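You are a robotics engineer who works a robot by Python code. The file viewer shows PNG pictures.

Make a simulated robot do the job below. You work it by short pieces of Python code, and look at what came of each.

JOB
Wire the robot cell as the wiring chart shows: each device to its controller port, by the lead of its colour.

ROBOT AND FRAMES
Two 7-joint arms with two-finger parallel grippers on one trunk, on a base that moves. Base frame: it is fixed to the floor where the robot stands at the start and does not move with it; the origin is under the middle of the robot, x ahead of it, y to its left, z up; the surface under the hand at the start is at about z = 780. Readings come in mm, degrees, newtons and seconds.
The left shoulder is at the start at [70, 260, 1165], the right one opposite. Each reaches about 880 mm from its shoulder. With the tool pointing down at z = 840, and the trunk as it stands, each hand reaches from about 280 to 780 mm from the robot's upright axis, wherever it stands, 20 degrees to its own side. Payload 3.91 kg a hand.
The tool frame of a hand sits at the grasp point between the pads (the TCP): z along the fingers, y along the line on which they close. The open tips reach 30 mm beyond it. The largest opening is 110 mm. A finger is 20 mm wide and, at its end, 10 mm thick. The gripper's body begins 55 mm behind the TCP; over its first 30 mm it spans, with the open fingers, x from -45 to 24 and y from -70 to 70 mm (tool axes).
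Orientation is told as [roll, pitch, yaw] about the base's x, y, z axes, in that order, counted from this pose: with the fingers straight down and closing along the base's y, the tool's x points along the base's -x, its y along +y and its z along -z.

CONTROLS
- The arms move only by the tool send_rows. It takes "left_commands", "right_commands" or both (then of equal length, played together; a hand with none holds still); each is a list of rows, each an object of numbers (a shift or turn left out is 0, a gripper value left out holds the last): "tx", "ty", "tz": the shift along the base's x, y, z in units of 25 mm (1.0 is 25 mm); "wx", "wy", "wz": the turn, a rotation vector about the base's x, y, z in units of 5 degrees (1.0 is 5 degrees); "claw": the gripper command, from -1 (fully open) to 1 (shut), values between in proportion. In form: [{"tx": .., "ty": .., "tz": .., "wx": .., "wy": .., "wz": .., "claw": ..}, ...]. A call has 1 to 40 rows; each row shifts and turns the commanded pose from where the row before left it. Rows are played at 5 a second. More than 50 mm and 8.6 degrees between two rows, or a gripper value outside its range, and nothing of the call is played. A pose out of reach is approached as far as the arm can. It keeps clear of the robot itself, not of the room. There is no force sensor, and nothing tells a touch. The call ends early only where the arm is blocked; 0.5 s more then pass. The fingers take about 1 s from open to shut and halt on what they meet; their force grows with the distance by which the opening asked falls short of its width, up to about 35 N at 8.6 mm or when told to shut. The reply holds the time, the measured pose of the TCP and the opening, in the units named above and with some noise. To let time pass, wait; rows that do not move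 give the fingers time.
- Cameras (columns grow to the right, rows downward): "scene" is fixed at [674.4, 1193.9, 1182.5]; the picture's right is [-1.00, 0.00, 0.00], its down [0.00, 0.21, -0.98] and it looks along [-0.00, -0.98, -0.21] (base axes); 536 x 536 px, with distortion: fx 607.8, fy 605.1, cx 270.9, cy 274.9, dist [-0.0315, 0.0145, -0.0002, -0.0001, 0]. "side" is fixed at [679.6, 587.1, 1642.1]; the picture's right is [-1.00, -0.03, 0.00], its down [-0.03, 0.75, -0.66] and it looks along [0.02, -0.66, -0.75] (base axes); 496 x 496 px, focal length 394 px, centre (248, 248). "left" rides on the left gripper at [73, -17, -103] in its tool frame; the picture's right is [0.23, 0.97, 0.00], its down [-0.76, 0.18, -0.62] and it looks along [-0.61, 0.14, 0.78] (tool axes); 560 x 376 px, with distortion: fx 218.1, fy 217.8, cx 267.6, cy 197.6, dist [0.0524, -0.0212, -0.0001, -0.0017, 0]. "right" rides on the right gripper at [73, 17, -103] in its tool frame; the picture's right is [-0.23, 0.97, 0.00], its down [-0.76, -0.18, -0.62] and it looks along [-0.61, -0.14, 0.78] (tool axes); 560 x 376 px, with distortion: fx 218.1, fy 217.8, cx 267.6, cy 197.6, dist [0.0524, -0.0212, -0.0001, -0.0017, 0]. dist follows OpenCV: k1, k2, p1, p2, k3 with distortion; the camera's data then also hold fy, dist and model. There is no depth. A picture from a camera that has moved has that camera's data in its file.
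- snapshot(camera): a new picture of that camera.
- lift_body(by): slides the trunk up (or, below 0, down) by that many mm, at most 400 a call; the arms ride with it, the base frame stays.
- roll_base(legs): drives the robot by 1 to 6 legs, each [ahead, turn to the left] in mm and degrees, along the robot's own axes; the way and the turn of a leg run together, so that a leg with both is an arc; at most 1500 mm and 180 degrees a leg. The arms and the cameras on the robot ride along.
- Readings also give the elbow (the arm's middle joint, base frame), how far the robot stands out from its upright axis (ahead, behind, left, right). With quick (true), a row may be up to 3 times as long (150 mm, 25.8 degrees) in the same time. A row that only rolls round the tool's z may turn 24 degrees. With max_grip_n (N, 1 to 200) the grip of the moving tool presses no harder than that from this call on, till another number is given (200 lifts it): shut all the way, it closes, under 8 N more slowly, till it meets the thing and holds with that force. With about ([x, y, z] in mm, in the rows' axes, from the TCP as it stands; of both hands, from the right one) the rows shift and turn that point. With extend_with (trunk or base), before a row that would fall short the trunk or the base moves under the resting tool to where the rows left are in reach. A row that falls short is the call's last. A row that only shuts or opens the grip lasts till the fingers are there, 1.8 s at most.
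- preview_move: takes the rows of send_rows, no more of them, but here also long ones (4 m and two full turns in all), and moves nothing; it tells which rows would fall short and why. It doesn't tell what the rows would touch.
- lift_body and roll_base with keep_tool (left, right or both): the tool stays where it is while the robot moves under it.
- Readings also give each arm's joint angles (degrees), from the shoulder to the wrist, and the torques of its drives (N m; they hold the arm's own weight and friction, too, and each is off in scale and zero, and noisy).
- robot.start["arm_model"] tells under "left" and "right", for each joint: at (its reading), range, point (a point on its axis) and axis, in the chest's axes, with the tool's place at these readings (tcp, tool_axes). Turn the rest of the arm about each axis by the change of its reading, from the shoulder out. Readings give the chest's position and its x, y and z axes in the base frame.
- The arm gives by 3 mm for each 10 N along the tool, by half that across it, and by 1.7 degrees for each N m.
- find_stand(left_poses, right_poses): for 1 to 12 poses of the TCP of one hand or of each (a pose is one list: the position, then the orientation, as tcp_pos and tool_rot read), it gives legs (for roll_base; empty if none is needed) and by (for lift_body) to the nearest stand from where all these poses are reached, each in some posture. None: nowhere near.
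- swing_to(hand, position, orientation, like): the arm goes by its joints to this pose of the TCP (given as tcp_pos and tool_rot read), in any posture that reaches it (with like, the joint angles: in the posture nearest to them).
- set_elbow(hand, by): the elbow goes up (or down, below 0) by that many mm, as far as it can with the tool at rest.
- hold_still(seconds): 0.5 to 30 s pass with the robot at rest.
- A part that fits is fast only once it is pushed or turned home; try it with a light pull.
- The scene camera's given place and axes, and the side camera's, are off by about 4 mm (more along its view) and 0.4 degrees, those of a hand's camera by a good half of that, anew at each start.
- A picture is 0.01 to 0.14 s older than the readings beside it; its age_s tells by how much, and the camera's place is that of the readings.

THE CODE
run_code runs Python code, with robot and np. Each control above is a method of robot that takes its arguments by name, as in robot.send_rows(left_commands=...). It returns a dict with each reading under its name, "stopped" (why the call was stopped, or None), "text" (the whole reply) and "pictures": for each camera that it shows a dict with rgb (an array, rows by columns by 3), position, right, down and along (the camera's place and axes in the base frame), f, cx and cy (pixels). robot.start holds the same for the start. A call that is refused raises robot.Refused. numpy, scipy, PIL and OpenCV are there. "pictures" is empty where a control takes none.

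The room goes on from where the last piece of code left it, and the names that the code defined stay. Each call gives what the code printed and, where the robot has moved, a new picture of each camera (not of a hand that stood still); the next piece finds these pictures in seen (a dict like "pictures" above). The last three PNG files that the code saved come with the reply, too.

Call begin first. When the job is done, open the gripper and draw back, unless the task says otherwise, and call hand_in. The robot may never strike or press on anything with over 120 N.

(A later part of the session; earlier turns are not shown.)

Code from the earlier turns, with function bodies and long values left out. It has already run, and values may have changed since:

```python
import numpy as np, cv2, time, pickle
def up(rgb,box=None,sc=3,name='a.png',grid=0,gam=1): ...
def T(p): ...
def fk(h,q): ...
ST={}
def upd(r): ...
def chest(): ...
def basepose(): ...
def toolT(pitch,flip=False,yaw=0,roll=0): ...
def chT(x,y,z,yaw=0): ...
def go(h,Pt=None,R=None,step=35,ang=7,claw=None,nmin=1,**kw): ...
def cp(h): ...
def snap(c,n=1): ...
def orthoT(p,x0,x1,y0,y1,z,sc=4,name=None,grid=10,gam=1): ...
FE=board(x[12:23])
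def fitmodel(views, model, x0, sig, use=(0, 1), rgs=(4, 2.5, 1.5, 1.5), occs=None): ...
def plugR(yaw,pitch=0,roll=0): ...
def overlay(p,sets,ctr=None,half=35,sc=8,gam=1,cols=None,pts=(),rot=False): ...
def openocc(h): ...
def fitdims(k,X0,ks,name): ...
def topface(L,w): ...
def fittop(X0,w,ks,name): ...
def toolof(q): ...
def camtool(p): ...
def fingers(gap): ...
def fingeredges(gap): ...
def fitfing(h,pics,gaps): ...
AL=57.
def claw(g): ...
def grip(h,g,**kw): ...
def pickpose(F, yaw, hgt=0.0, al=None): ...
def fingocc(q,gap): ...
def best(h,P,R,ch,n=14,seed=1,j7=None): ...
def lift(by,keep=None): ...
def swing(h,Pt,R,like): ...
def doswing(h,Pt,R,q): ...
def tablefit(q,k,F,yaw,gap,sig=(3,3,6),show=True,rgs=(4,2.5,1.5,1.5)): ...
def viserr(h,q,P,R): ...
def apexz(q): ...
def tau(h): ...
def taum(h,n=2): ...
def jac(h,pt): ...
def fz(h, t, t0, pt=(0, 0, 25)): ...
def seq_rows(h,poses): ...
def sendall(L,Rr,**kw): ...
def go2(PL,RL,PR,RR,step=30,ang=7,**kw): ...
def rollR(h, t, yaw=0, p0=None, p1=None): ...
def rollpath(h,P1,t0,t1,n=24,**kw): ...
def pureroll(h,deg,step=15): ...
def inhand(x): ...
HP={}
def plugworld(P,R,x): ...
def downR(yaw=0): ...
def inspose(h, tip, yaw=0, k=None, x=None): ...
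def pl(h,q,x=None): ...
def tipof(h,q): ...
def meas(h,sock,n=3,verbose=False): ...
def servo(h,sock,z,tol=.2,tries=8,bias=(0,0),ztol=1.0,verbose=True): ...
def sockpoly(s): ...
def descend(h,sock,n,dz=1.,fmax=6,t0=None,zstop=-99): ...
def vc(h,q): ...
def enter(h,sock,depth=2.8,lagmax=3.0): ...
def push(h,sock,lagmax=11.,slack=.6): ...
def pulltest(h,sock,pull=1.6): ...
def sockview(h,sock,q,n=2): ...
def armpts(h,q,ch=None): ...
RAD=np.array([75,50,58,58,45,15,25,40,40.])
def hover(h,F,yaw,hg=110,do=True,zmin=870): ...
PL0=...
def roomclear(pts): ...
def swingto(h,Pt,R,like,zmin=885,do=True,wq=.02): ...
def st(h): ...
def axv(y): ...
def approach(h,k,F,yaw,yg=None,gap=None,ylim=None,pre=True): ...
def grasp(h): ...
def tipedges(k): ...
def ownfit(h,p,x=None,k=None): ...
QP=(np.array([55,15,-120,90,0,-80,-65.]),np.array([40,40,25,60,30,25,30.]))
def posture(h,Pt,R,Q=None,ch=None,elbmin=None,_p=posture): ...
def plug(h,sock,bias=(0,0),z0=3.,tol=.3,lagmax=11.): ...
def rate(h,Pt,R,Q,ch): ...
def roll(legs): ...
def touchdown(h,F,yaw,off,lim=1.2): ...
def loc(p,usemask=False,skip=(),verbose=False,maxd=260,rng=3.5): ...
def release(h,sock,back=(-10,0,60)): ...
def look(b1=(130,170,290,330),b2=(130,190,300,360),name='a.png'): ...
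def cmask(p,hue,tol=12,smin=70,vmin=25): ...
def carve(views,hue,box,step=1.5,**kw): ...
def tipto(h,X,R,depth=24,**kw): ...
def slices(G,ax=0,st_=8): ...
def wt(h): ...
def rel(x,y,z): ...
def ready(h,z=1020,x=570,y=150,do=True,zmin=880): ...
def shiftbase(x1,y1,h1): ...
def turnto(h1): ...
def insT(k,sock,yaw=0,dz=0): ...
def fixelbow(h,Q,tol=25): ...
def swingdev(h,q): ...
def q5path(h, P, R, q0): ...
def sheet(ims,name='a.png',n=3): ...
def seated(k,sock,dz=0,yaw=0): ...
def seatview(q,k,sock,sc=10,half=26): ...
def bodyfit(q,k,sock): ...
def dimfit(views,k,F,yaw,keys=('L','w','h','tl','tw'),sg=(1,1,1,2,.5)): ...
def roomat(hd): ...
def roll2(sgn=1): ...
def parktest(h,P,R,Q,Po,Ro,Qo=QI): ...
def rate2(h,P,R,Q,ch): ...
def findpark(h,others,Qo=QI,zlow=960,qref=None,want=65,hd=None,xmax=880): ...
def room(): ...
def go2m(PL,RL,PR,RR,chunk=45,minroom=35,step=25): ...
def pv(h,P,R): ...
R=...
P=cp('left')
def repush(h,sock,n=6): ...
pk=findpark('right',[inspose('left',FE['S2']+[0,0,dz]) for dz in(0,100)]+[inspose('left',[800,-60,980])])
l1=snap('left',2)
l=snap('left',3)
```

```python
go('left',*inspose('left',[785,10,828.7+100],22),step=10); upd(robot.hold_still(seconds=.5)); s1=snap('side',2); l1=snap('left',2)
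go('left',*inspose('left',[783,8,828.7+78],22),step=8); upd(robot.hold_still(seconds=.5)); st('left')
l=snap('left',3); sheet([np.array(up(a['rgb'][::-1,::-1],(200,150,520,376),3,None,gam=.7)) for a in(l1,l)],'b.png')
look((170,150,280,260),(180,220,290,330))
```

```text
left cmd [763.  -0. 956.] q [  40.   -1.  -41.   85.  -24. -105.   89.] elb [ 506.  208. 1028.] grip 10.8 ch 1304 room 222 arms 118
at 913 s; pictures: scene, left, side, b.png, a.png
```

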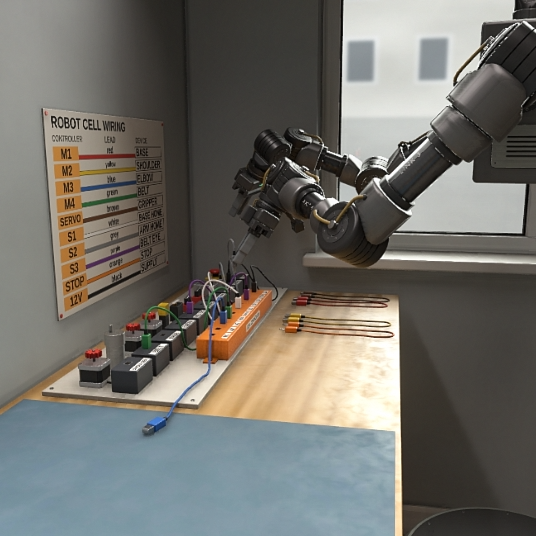

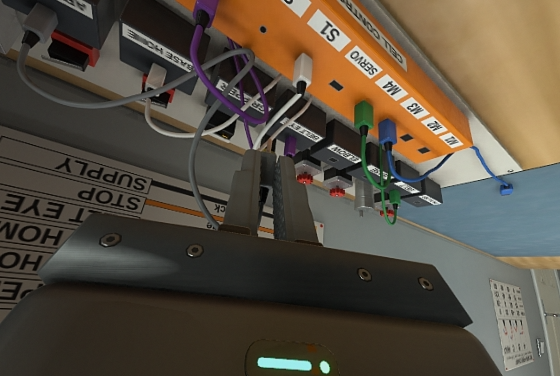

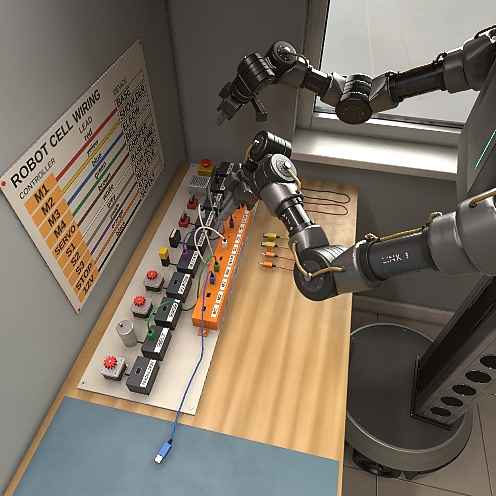

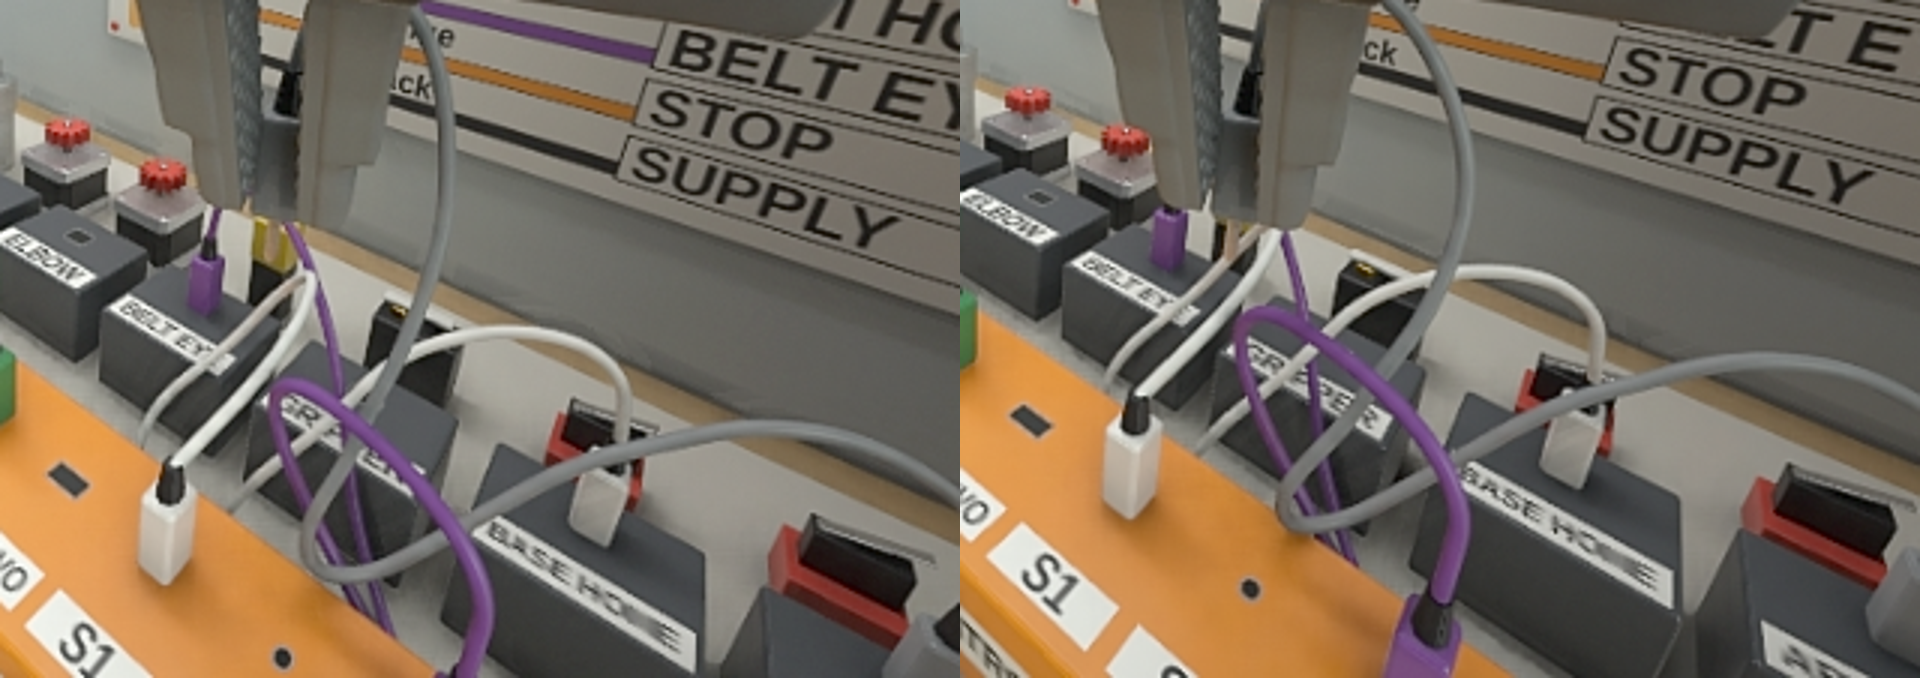

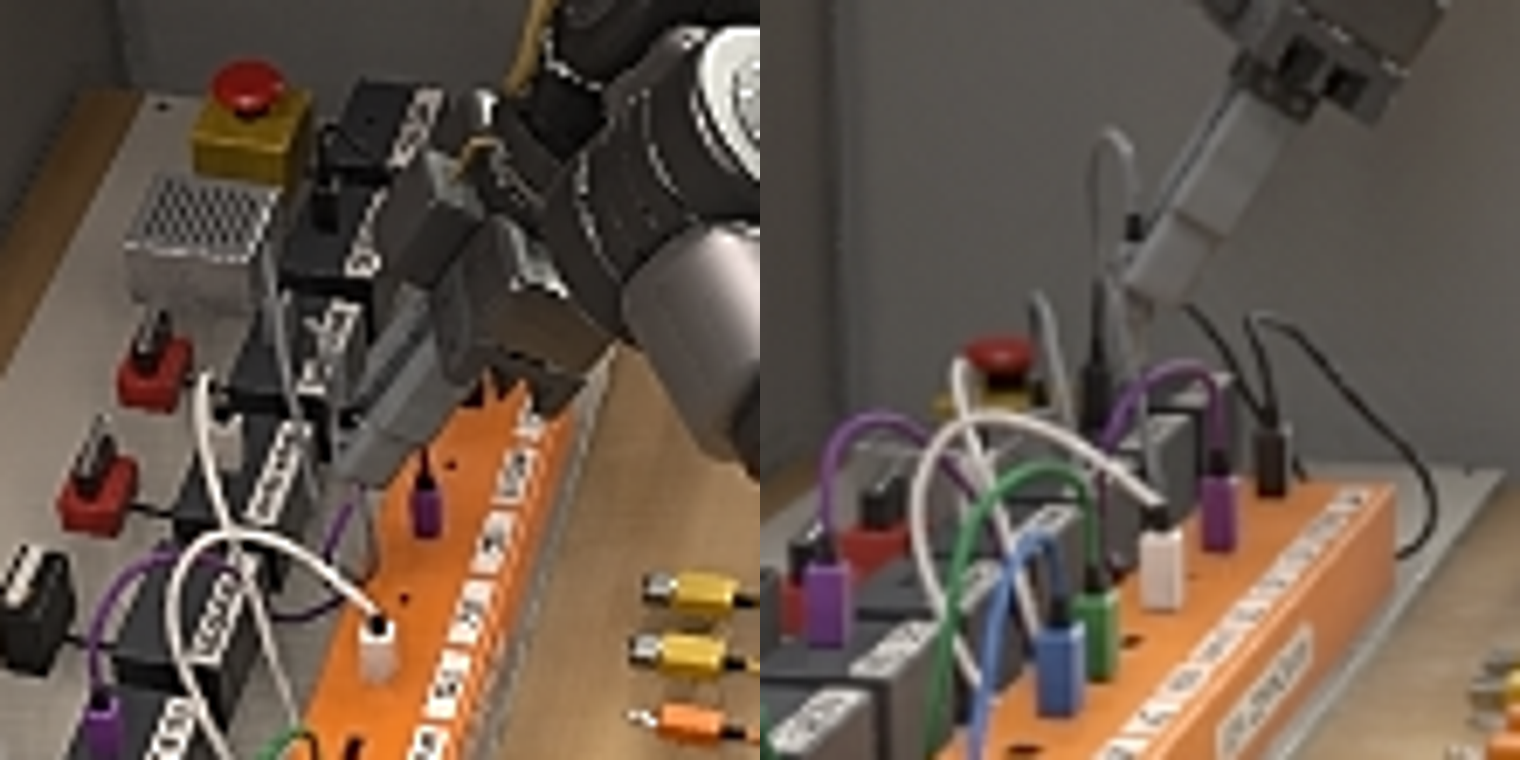

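```python
go('left',*inspose('left',[760,-5,828.7+70],18),step=8)
go('left',*inspose('left',[758,-12,828.7+45],14),step=8); upd(robot.hold_still(seconds=.5)); l1=snap('left',2)
go('left',*inspose('left',[765,-17,828.7+22],8),step=8); upd(robot.hold_still(seconds=.5)); st('left')
l=snap('left',3); sheet([np.array(up(a['rgb'][::-1,::-1],(180,130,500,356),3,None,gam=.7)) for a in(l1,l)],'b.png')
look((170,150,280,260),(180,220,290,330))
```

```text
left cmd [744. -20. 900.] q [ 36.   2. -47.  84. -26. -92.  86.] elb [ 492.  228. 1011.] grip 10.8 ch 1304 room 241 arms 147
at 917 s; pictures: scene, left, side, b.png, a.png
```

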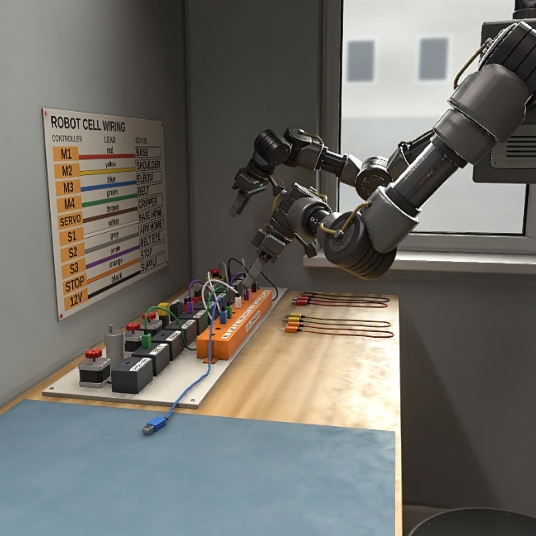

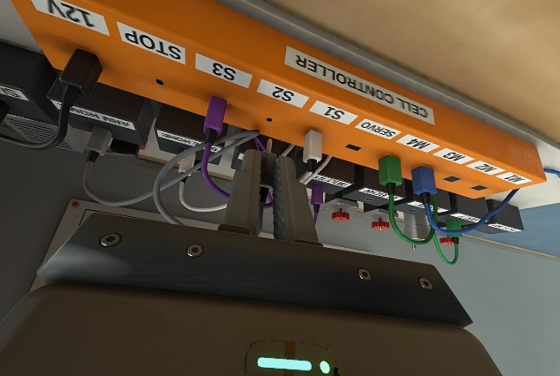

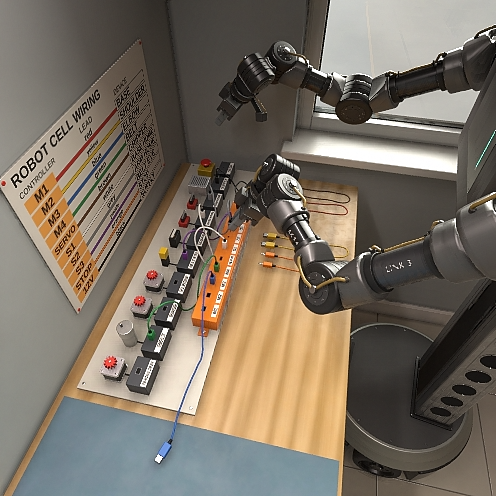

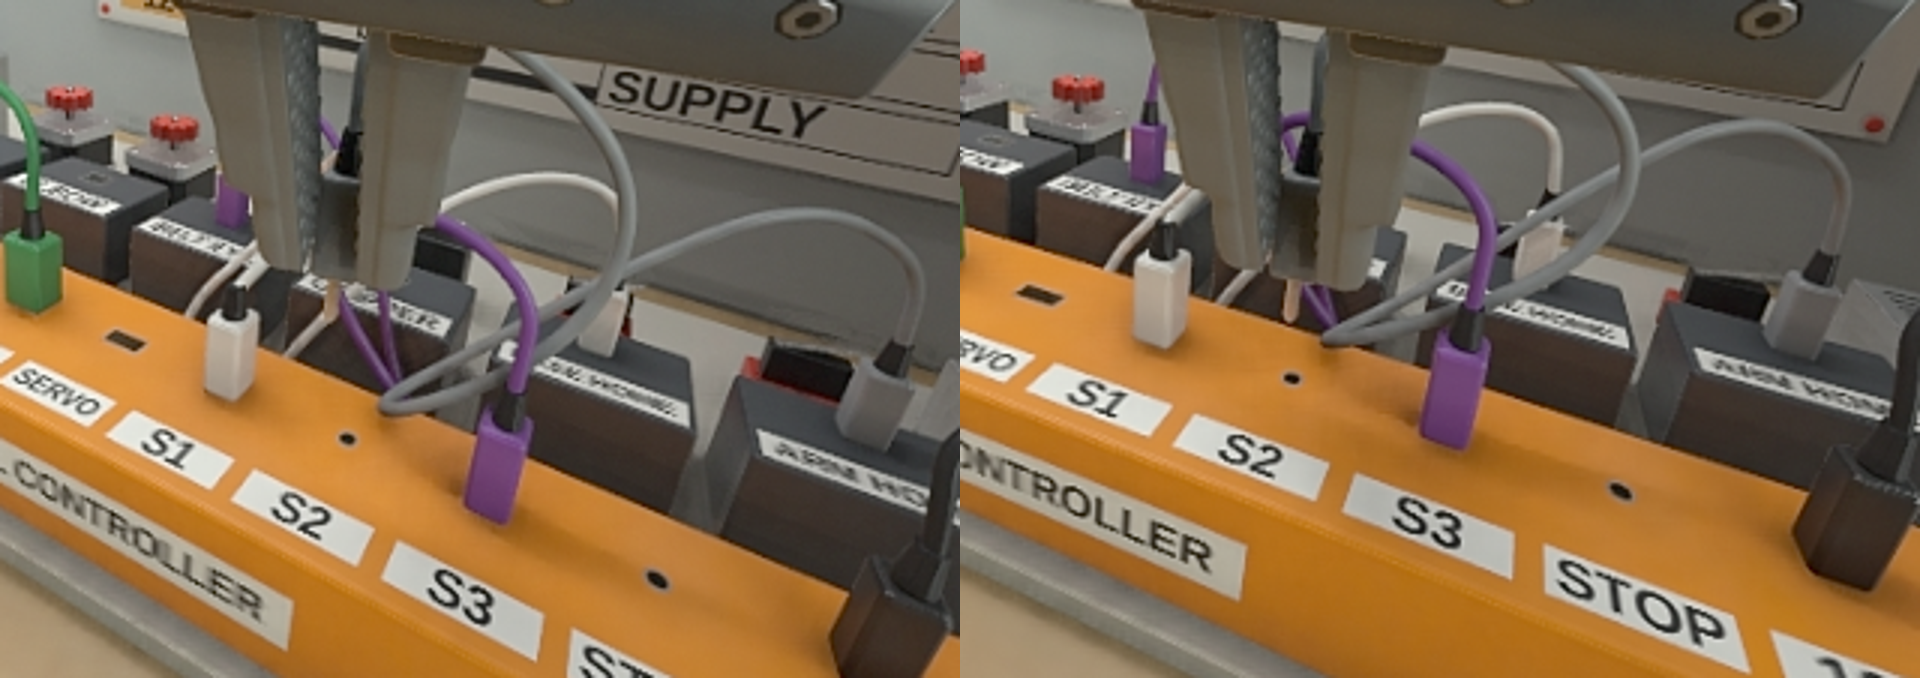

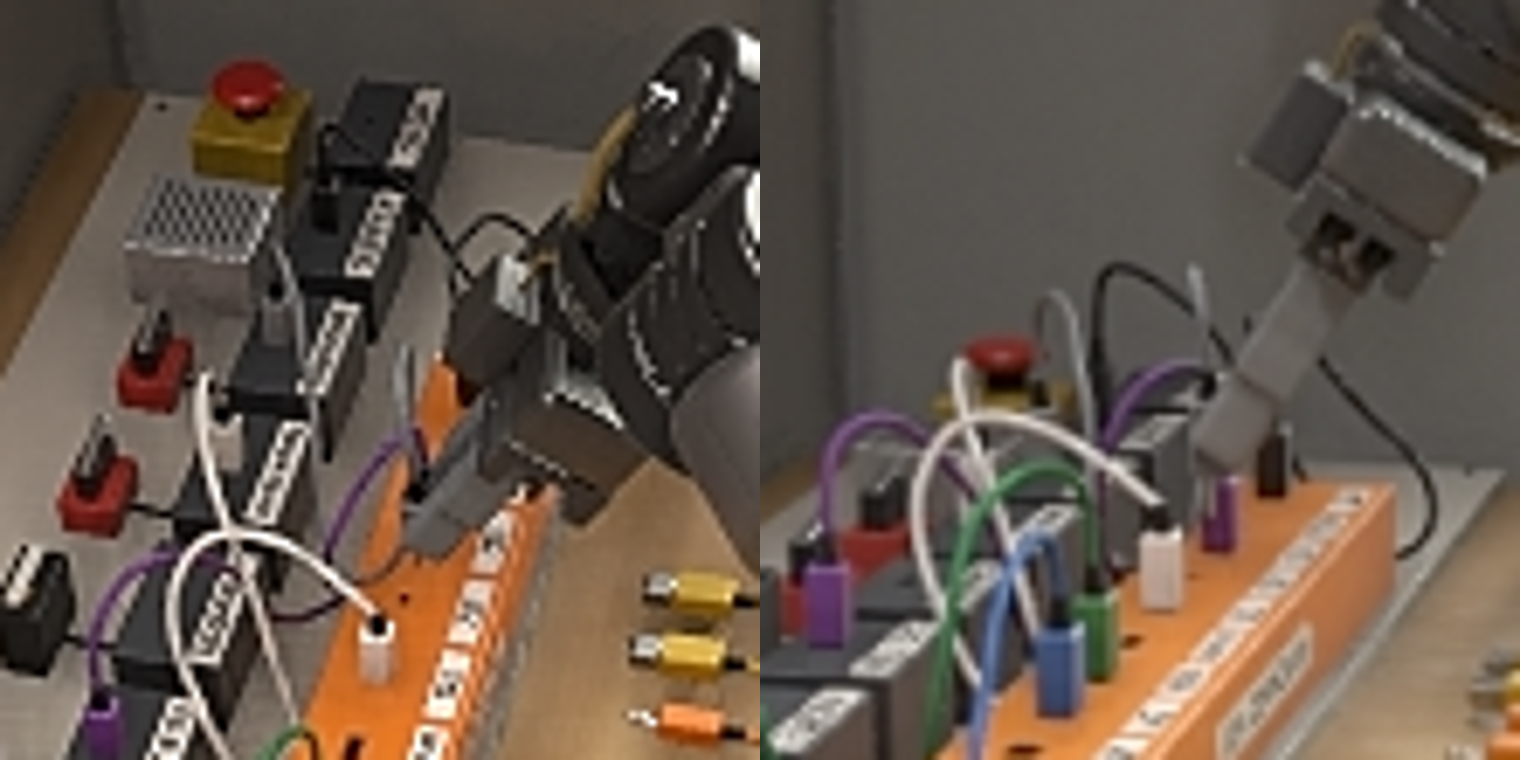

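```python
HP['left']['yaw']=8; HP['left']['x'][0]=16.0
d,rot,q=meas('left','S2'); x,r,im=ownfit('left',q); print(d,rot,q['ng'],x)
ok=plug('left','S2'); st('left')
```

```text
[-6.82  1.12 21.76] [0.13 0.43 0.01] 9 [15.69  3.35 -0.4   0.    0.    0.  ]
 servo [-0.6  -0.52 10.21] [-0.16 -0.2   0.04] 9
 servo [0.32 0.73 3.23] [-0.2  -0.07  0.13] 9
 servo [-0.65 -0.7   3.07] [-0.23 -0.18  0.06] 9
 servo [0.47 0.14 2.94] [-0.21 -0.11  0.08] 9
 servo [-0.26 -0.12  2.76] [-0.18 -0.17  0.09] 9
 enter (-0.3 -0.1 2.7|0.9) (-0.0 -0.4 0.6|-0.2) (0.0 -0.4 0.8|1.0) (0.0 0.3 -1.2|0.1) (0.1 -0.0 -2.3|-0.0) (0.0 -0.0 -2.7|0.5) (0.0 -0.1 -2.8|1.4)
 push (0.1 -0.0 -4.0|1.6) (0.1 -0.0 -5.2|1.9) (0.1 -0.0 -6.9|1.8) (0.1 0.0 -7.8|2.3) (0.1 0.0 -8.3|3.3) (0.1 -0.0 -8.9|4.2) (0.1 -0.0 -9.5|5.1) (0.1 -0.0 -10.0|6.0) (0.1 0.0 -12.4|5.2) (0.2 -0.0 -13.8|5.2) (0.2 -0.0 -14.2|6.3) (0.2 0.0 -14.2|7.8)
 pull: depth 14.20 14.24 14.21  force -8.7 [  0.05  -0.01 -14.21]
S2 seated 10.8
left cmd [751. -21. 864.] q [ 38.   4. -53.  78. -23. -86.  88.] elb [ 500.  234. 1017.] grip 10.8 ch 1304 room 233 arms 164
at 931 s; pictures: scene, left, side, a.png
```

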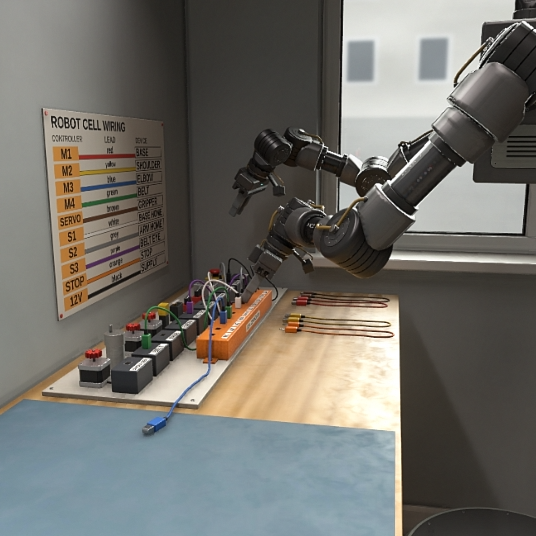

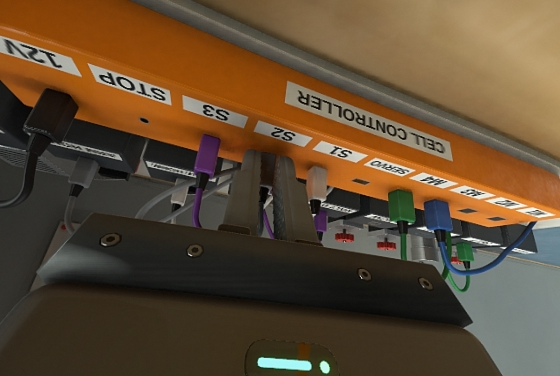

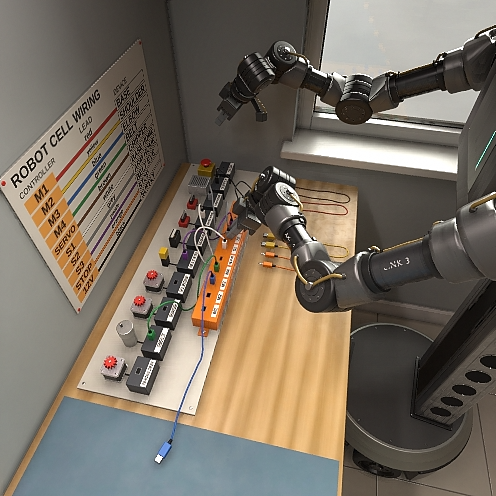

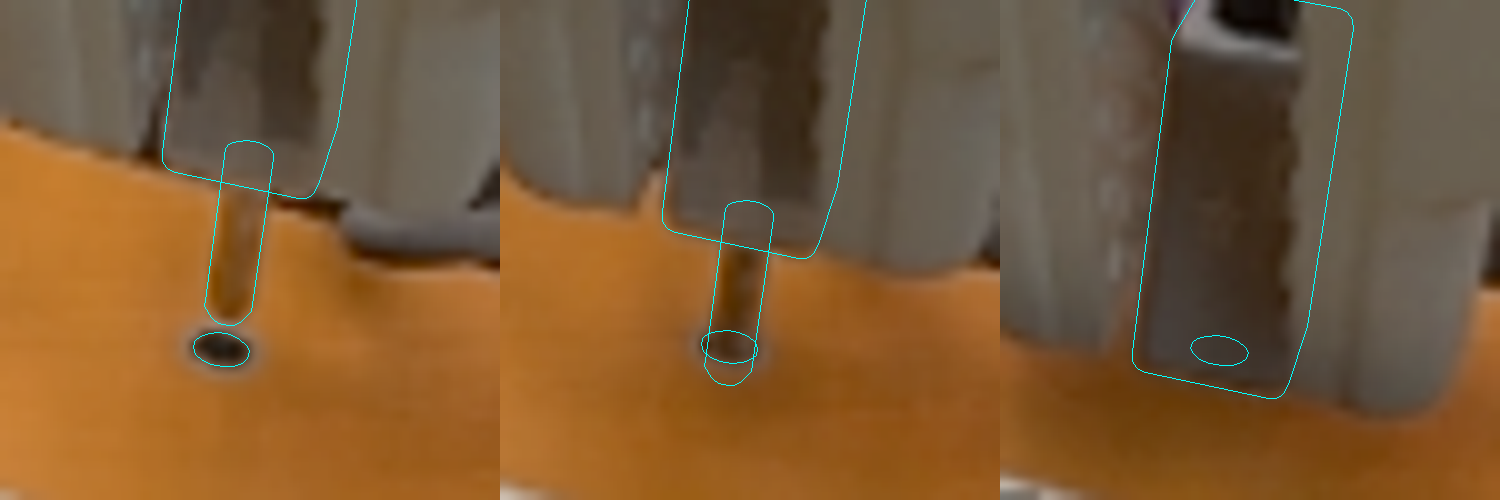

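```python
release('left','S2',back=(-20,0,55)); q=loc(snap('left',3)); up(q['rgb'][::-1,::-1],(100,150,560,376),3.5,gam=.7)
go('left',cp('left')+[-10,90,60],step=25); st('left')
bx,by,_=basepose()
for hd in(-8,-2,4):
    ch=chT(bx,by,1345,hd)
    print(hd,'orange',rate2('left',*pickpose([663,24],0),QP,ch),rate2('right',*pickpose([664,-16],-26),QP,ch),rate2('left',[660,215,890],toolT(AL,True,-18),QP,ch))
```

```text
left cmd [712.  69. 997.] q [  26.   -0.  -23.  111.  -31. -111.   65.] elb [439. 230. 976.] grip 19.1 ch 1304 room 271 arms 200
-8 orange l m15 r314 r m13 r199 l m24 r316
-2 orange l m15 r314 r m19 r193 l m19 r316
4 orange l m15 r314 r m17 r190 l m16 r316
at 936 s; pictures: scene, left, side, a.png
```

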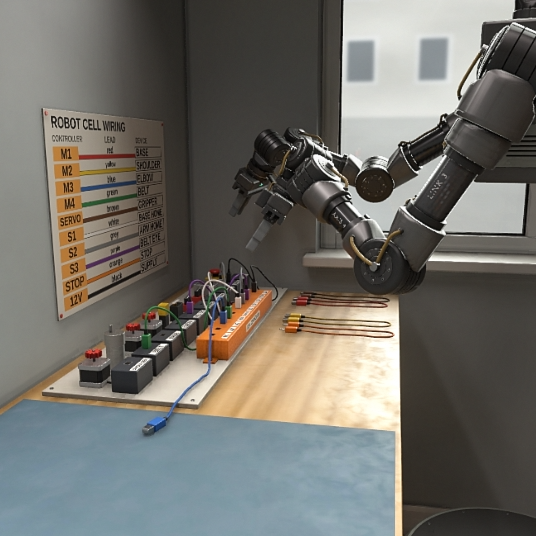

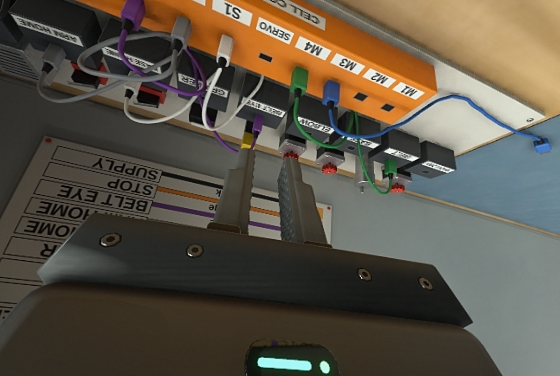

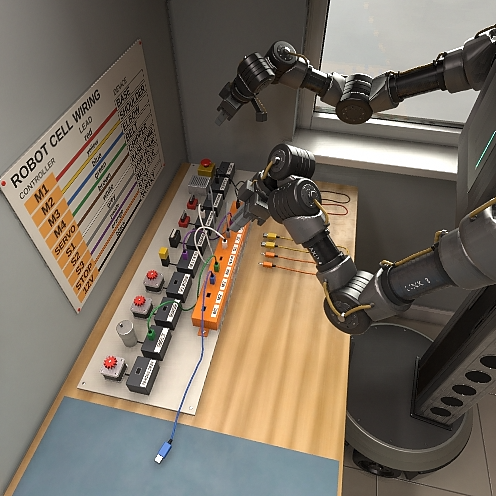

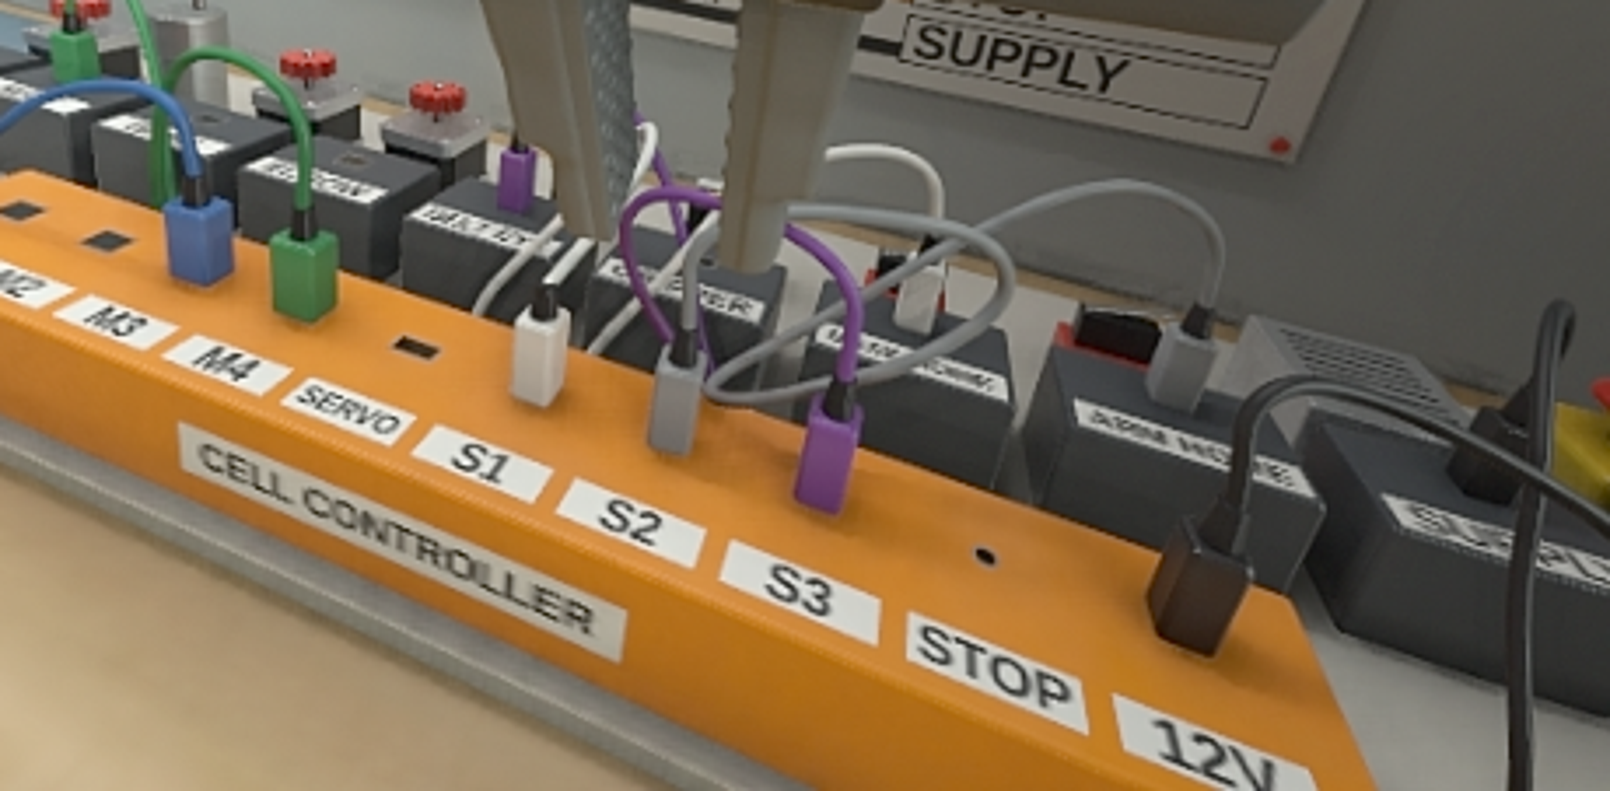

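```python
lift(40)
P=np.array([690,130,1010.]); R=toolT(AL,True,0); q,e,el=posture('left',P,R); swingto('left',P,R,q)
P=np.array([715,-190,1030.]); R=toolT(AL,True,-10); q,e,el=posture('right',P,R); swingto('right',P,R,q)
hover('left',PL0['orange'][0][:2],0,110,zmin=845)
sheet(approach('left','J',PL0['orange'][0][:2],0,ylim=(-17,17)))
```

```text
swing left [  67.   36. -110.  123.    6.  -93.  -76.] ikerr 0.0 low 939 overboard 1007 gap 179 room 263
Traceback (most recent call last):
  File "code193", line 2, in <module>
    P=np.array([690,130,1010.]); R=toolT(AL,True,0); q,e,el=posture('left',P,R); swingto('left',P,R,q)
                                                                                 ~~~~~~~^^^^^^^^^^^^^^
  File "code27", line 13, in doswing
    r=upd(robot.swing_to(hand=h,position=W(Pt).tolist(),orientation=R2rpy(R).tolist(),like=list(map(float,q))))
          ~~~~~~~~~~~~~~^^^^^^^^^^^^^^^^^^^^^^^^^^^^^^^^^^^^^^^^^^^^^^^^^^^^^^^^^^^^^^^^^^^^^^^^^^^^^^^^^^^^^^
Refused: it found no way there; nothing moved
at 937 s; pictures: scene, right, left, side
```

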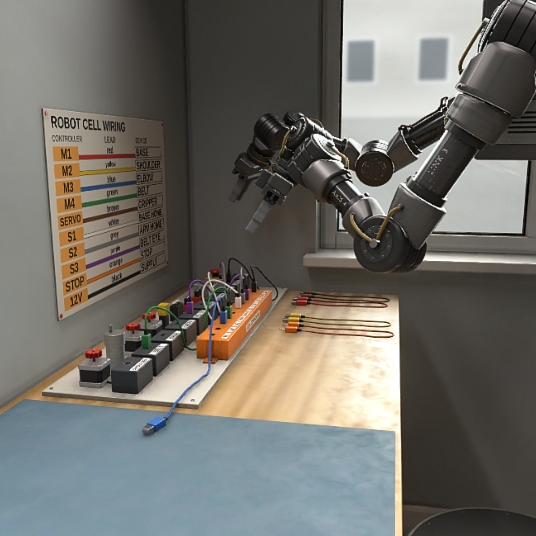

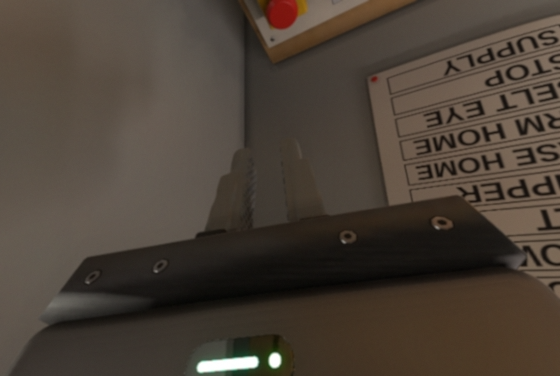

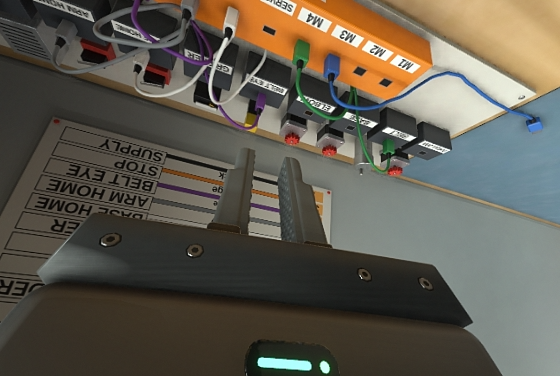

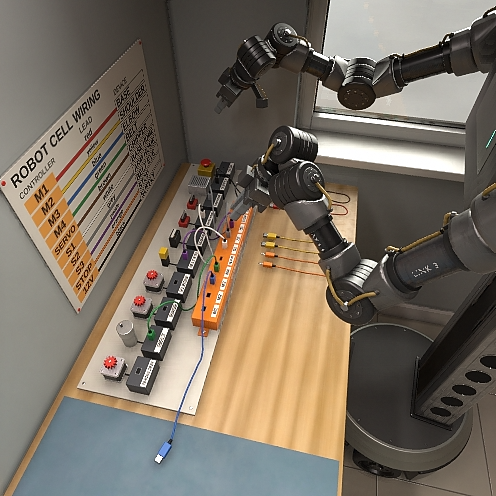

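```python
src='''
_doswing0=doswing
def doswing(h,Pt,R,q):
    try: return _doswing0(h,Pt,R,q)
    except robot.Refused as ex:
        print('refused, in parts'); q0=np.array(ST[h+'_joint angles'],float)
        for t in(1/3,2/3):
            qm=q0+(np.array(q)-q0)*t; c,C=chest(); p,r,_,_=fk(h,qm); _doswing0(h,T(C@p+c),C@r,qm)
        return _doswing0(h,Pt,R,q)
'''
open('lib34.py','w').write(src); exec(src)
P=np.array([690,130,1030.]); R=toolT(AL,True,0); q,e,el=posture('left',P,R); swingto('left',P,R,q)
P=np.array([715,-190,1030.]); R=toolT(AL,True,-10); q,e,el=posture('right',P,R); swingto('right',P,R,q)
hover('left',PL0['orange'][0][:2],0,110,zmin=845)
sheet(approach('left','J',PL0['orange'][0][:2],0,ylim=(-17,17)))
```

```text
swing left [  66.   37. -107.  126.   11.  -95.  -83.] ikerr 0.0 low 939 overboard 1007 gap 181 room 262
left cmd [ 690.  130. 1030.] q [  64.   37. -103.  126.    7.  -95.  -83.] elb [ 564.  434. 1196.] grip 19.1 ch 1342 room 285 arms 292
swing right [  45.   21.  -83.  108.   76.  -80. -171.] ikerr 0.0 low 999 overboard 999 gap 122 room 63
right cmd [ 715. -190. 1030.] q [  51.   24.  -91.  109.   64.  -83. -152.] elb [ 436. -411. 1117.] grip 18.8 ch 1343 room 36 arms 120
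swing left [  61.   13. -120.  107.    2. -100.  -59.] ikerr 0.0 low 882 overboard 999 gap 87 room 285
left cmd [628.  24. 914.] q [  60.   13. -119.  107.    0. -100.  -58.] elb [ 577.  285. 1145.] grip 19.1 ch 1343 room 320 arms 96
 fit 45 [661.8   22.22  -1.84] 0.6 ng 8 viserr [ 1.05  0.34 -2.73]
 fit 20 [662.4   22.64  -0.94] 0.5 ng 6 viserr [-0.75  0.99 -2.6 ]
left cmd [628.  24. 824.] q [  58.    7. -131.   91.    1.  -90.  -46.] elb [ 564.  247. 1127.] grip 19.8 ch 1343 room 314 arms 139
at 951 s; pictures: scene, right, left, side, a.png
```

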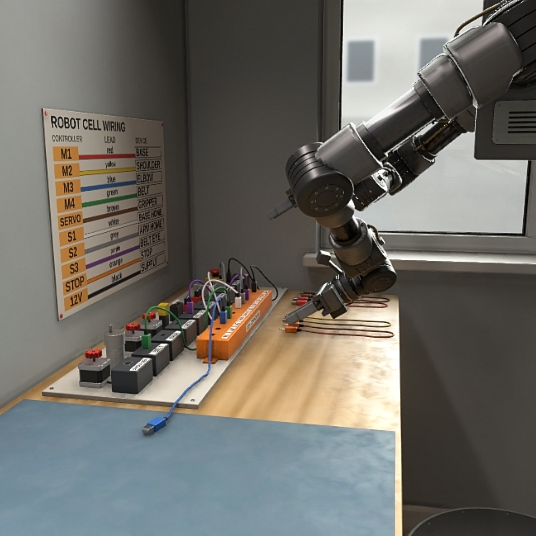

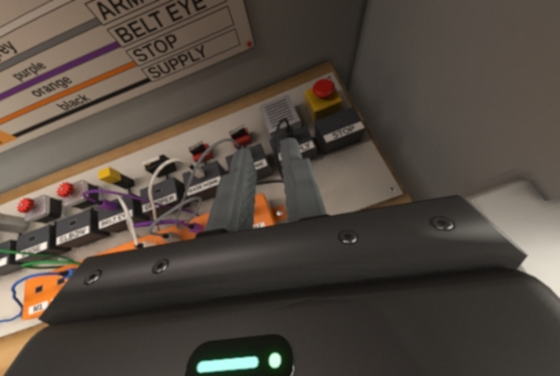

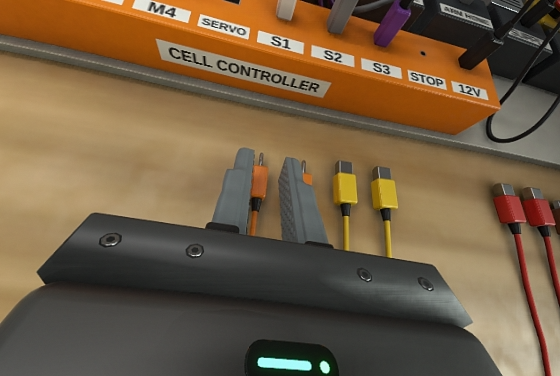

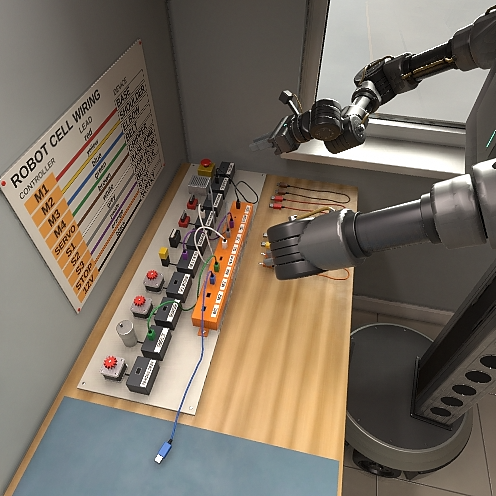

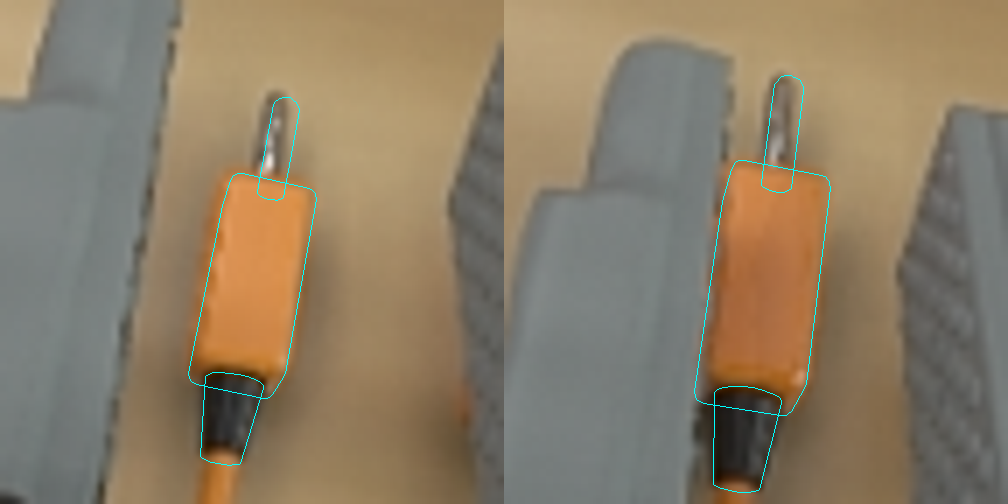

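```python
ims=grasp('left')
assert 9.5<ST['left_finger_gap']<12 and HP['left']['k']=='J' and 'yaw' not in HP['left']
go('left',cp('left')+[3,0,45],step=15)
go('left',[660,205,890],toolT(AL-4,True,-12),step=25); st('left')
q=loc(snap('left',3)); print(q['ng'])
sheet(ims+[np.array(orthoT(q,600,710,-60,50,785,5,None,grid=10))],n=4)
```

```text
touch [(2.4, 1.4), (1.8, -0.3), (1.2, 0.5), (0.6, 2.2)]
 apex [646.24  23.58 782.  ] [646.1   23.82 782.03] 5 grip 10.9
 inhand [16.11  3.35 -0.4 ] [-0.04] [16.45  3.35 -0.4 ] [0.01]
Traceback (most recent call last):
  File "code195", line 4, in <module>
    go('left',[660,205,890],toolT(AL-4,True,-12),step=25); st('left')
    ~~^^^^^^^^^^^^^^^^^^^^^^^^^^^^^^^^^^^^^^^^^^^^^^^^^^^
RuntimeError: PREVIEW: left hand would fall short: row 6, 7, 8 (row 6: joint 3 at its end (1 is at the shoulder); short by 9.0 mm and 1.0 degrees; another posture of the arm reaches the last pose; with extend_with the robot looks for a place from which the rows are in reach)
at 961 s; pictures: scene, left, side
```

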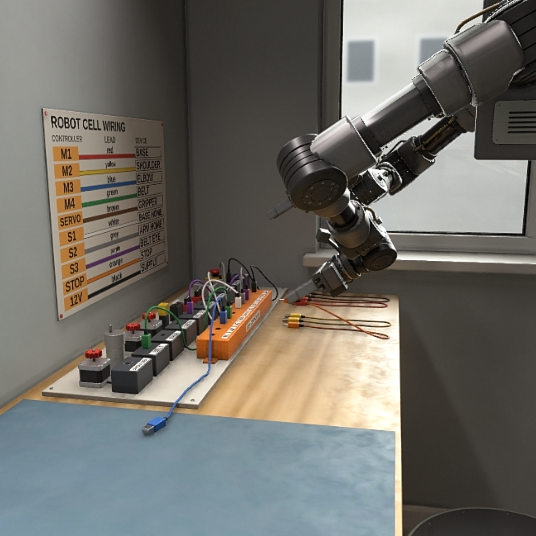

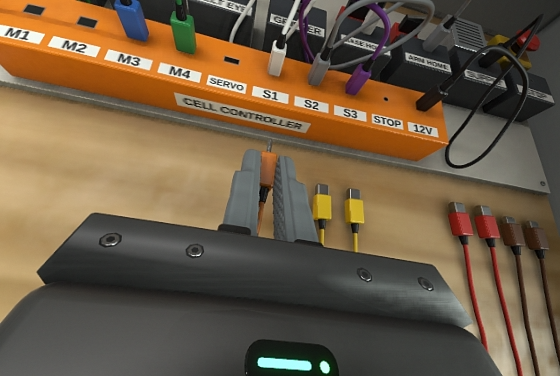

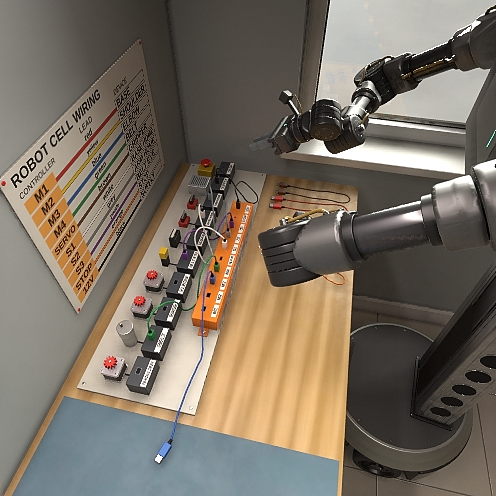

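```python
st('left')
for P,pi,yw in[([660,205,900],45,-12),([660,205,900],40,-12),([660,205,900],45,-5),([660,205,890],57,-12),([660,205,890],62,-12),([660,205,900],50,0),([675,205,905],45,-15)]:
    print(P,pi,yw,pv('left',P,toolT(pi,True,yw))[:90], posture('left',np.array(P,float),toolT(pi,True,yw))[0].round())
```

```text
left cmd [631.  25. 871.] q [  60.   10. -124.  100.   -2.  -95.  -50.] elb [ 574.  270. 1139.] grip 10.8 ch 1342 room 316 arms 114
[660, 205, 900] 45 -12 ok [  67.   45. -128.  117.   16.  -65.  -82.]
[660, 205, 900] 40 -12 ok [  69.   45. -120.  117.  -12.  -63.  -62.]
[660, 205, 900] 45 -5 ok [  68.   43. -126.  117.    6.  -72.  -68.]
[660, 205, 890] 57 -12 left hand would fall short: row 7, 8 (row 7: joint 3, 5 at its end (1 is at the shoulder); [  73.   13. -146.  110.  -83.  -93.   45.]
[660, 205, 890] 62 -12 left hand would fall short: row 8 (row 8: joint 3, 5 at its end (1 is at the shoulder); sh [  71.   14. -146.  108.  -83.  -99.   45.]
[660, 205, 900] 50 0 ok [  79.   29. -141.  116.  -17.  -80.  -25.]
[675, 205, 905] 45 -15 ok [  68.   47. -125.  116.   10.  -60.  -81.]
at 961 s; pictures: scene, side
```

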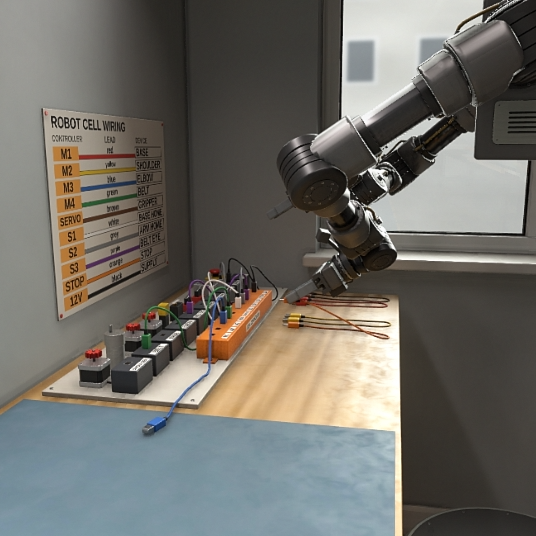

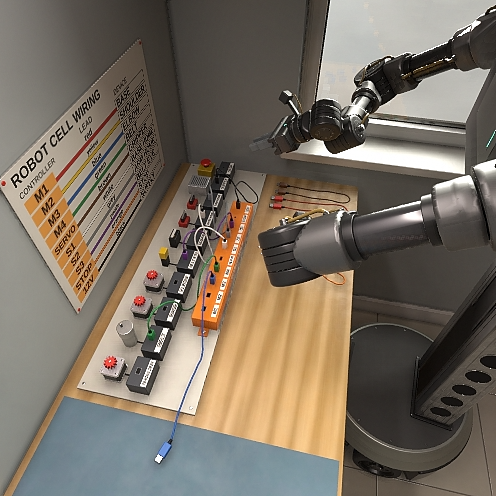

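```python
go('left',[665,205,895],toolT(44,True,-14),step=25); st('left')
q=loc(snap('left',3)); print(q['ng'])
sheet(ims+[np.array(orthoT(q,600,710,-60,50,785,5,None,grid=10))],n=4)
```

```text
left cmd [665. 205. 895.] q [  78.   38. -144.  116.   16.  -62.  -69.] elb [ 578.  448. 1256.] grip 10.8 ch 1344 room 315 arms 242
6
at 963 s; pictures: scene, left, side, a.png
```

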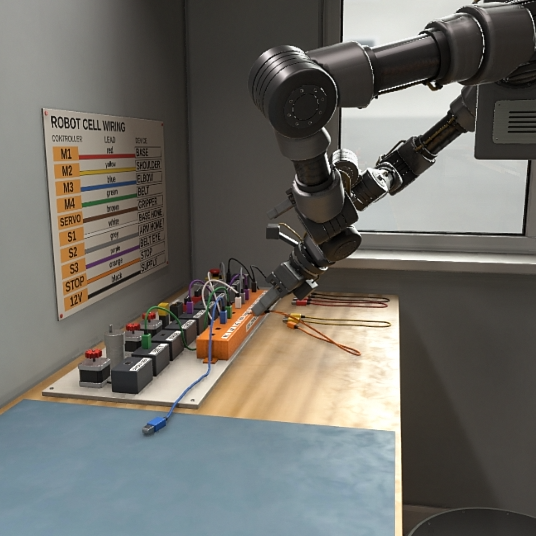

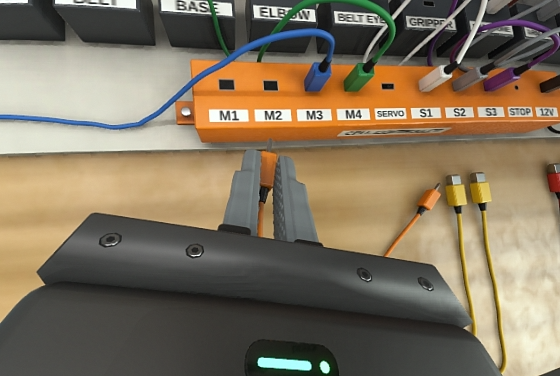

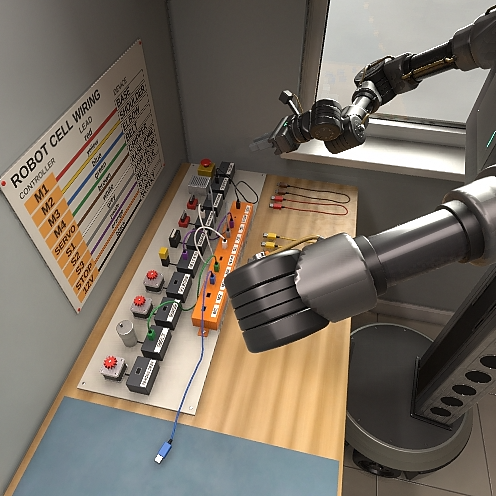

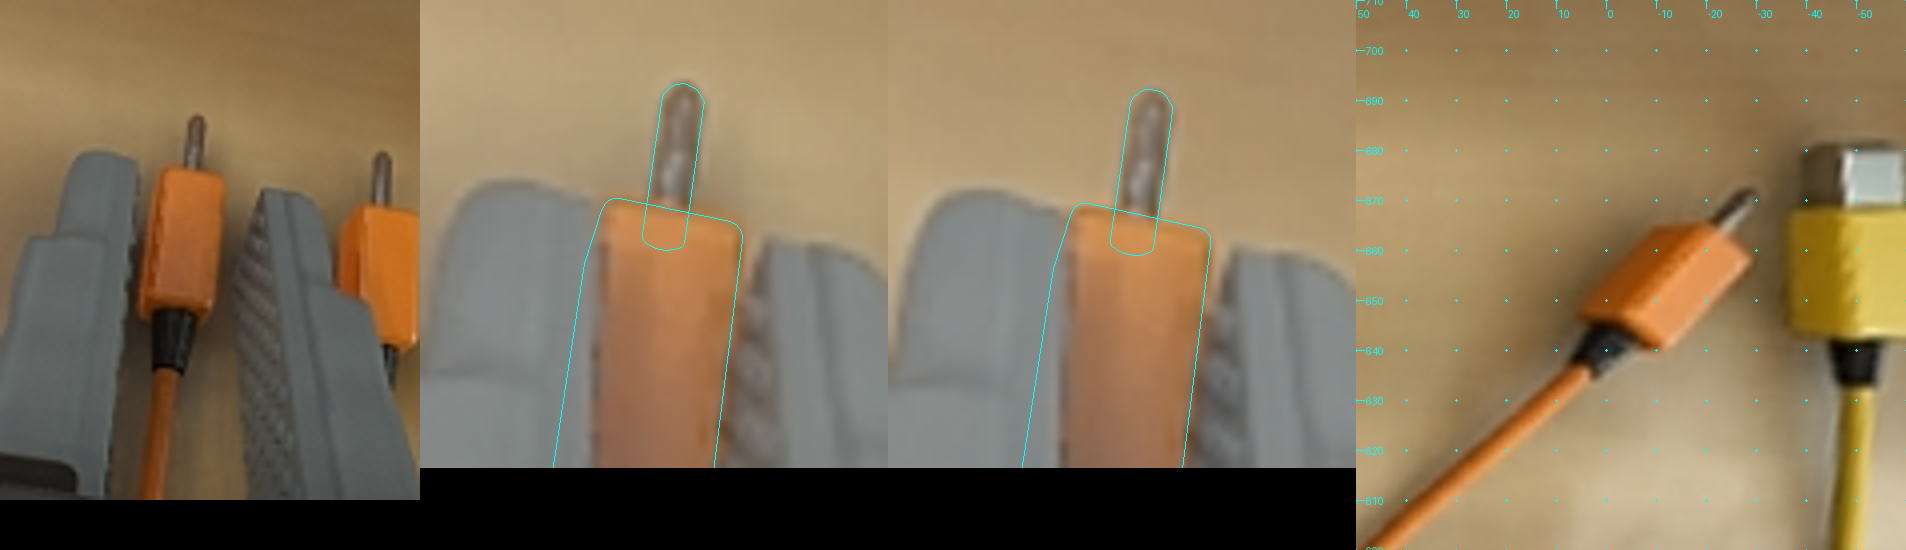

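```python
x,e,im=tablefit(q,'J',[661,-19],-44,11,sig=(4,4,8)); print(x,e)
upd(robot.set_elbow(hand='left',by=-50.)); st('left')
for yw in(-24,-30,-36):
    P,R=pickpose(x[:2],yw); qq=posture('right',P,R)[0]; A=armpts('right',qq); O=armpts('left',ST['left_joint angles'])
    print(yw,rate2('right',P,R,QP,None),qq.round(),'gap %.0f'%(np.linalg.norm(A[:,None]-O[None],axis=2)-RAD[:,None]-RAD[None]).min()); hover('right',x[:2],yw,110,zmin=845,do=False)
```

```text
[661.69 -20.45 -44.08] 0.4027347876060091
left cmd [665. 205. 895.] q [  64.   47. -122.  116.   11.  -61.  -83.] elb [ 530.  493. 1209.] grip 10.8 ch 1344 room 316 arms 241
-24 r m15 r193 [  45.   -8. -117.   66.    5.  -90.  -59.] gap 59
swing right [  52.   -2. -108.   88.    4. -105.  -67.] ikerr 0.0 low 882 overboard 974 gap 15 room 37
-30 r m13 r201 [  43.  -10. -113.   61.    6.  -92.  -60.] gap 40
swing right [  50.   -5. -105.   84.    5. -108.  -67.] ikerr 0.0 low 881 overboard 971 gap 8 room 37
-36 r m10 r216 [  41.  -13. -109.   55.    5.  -93.  -59.] gap 22
swing right [  49.   -7. -103.   79.    5. -110.  -66.] ikerr 0.0 low 880 overboard 969 gap 3 room 37
at 964 s; pictures: scene, side
```

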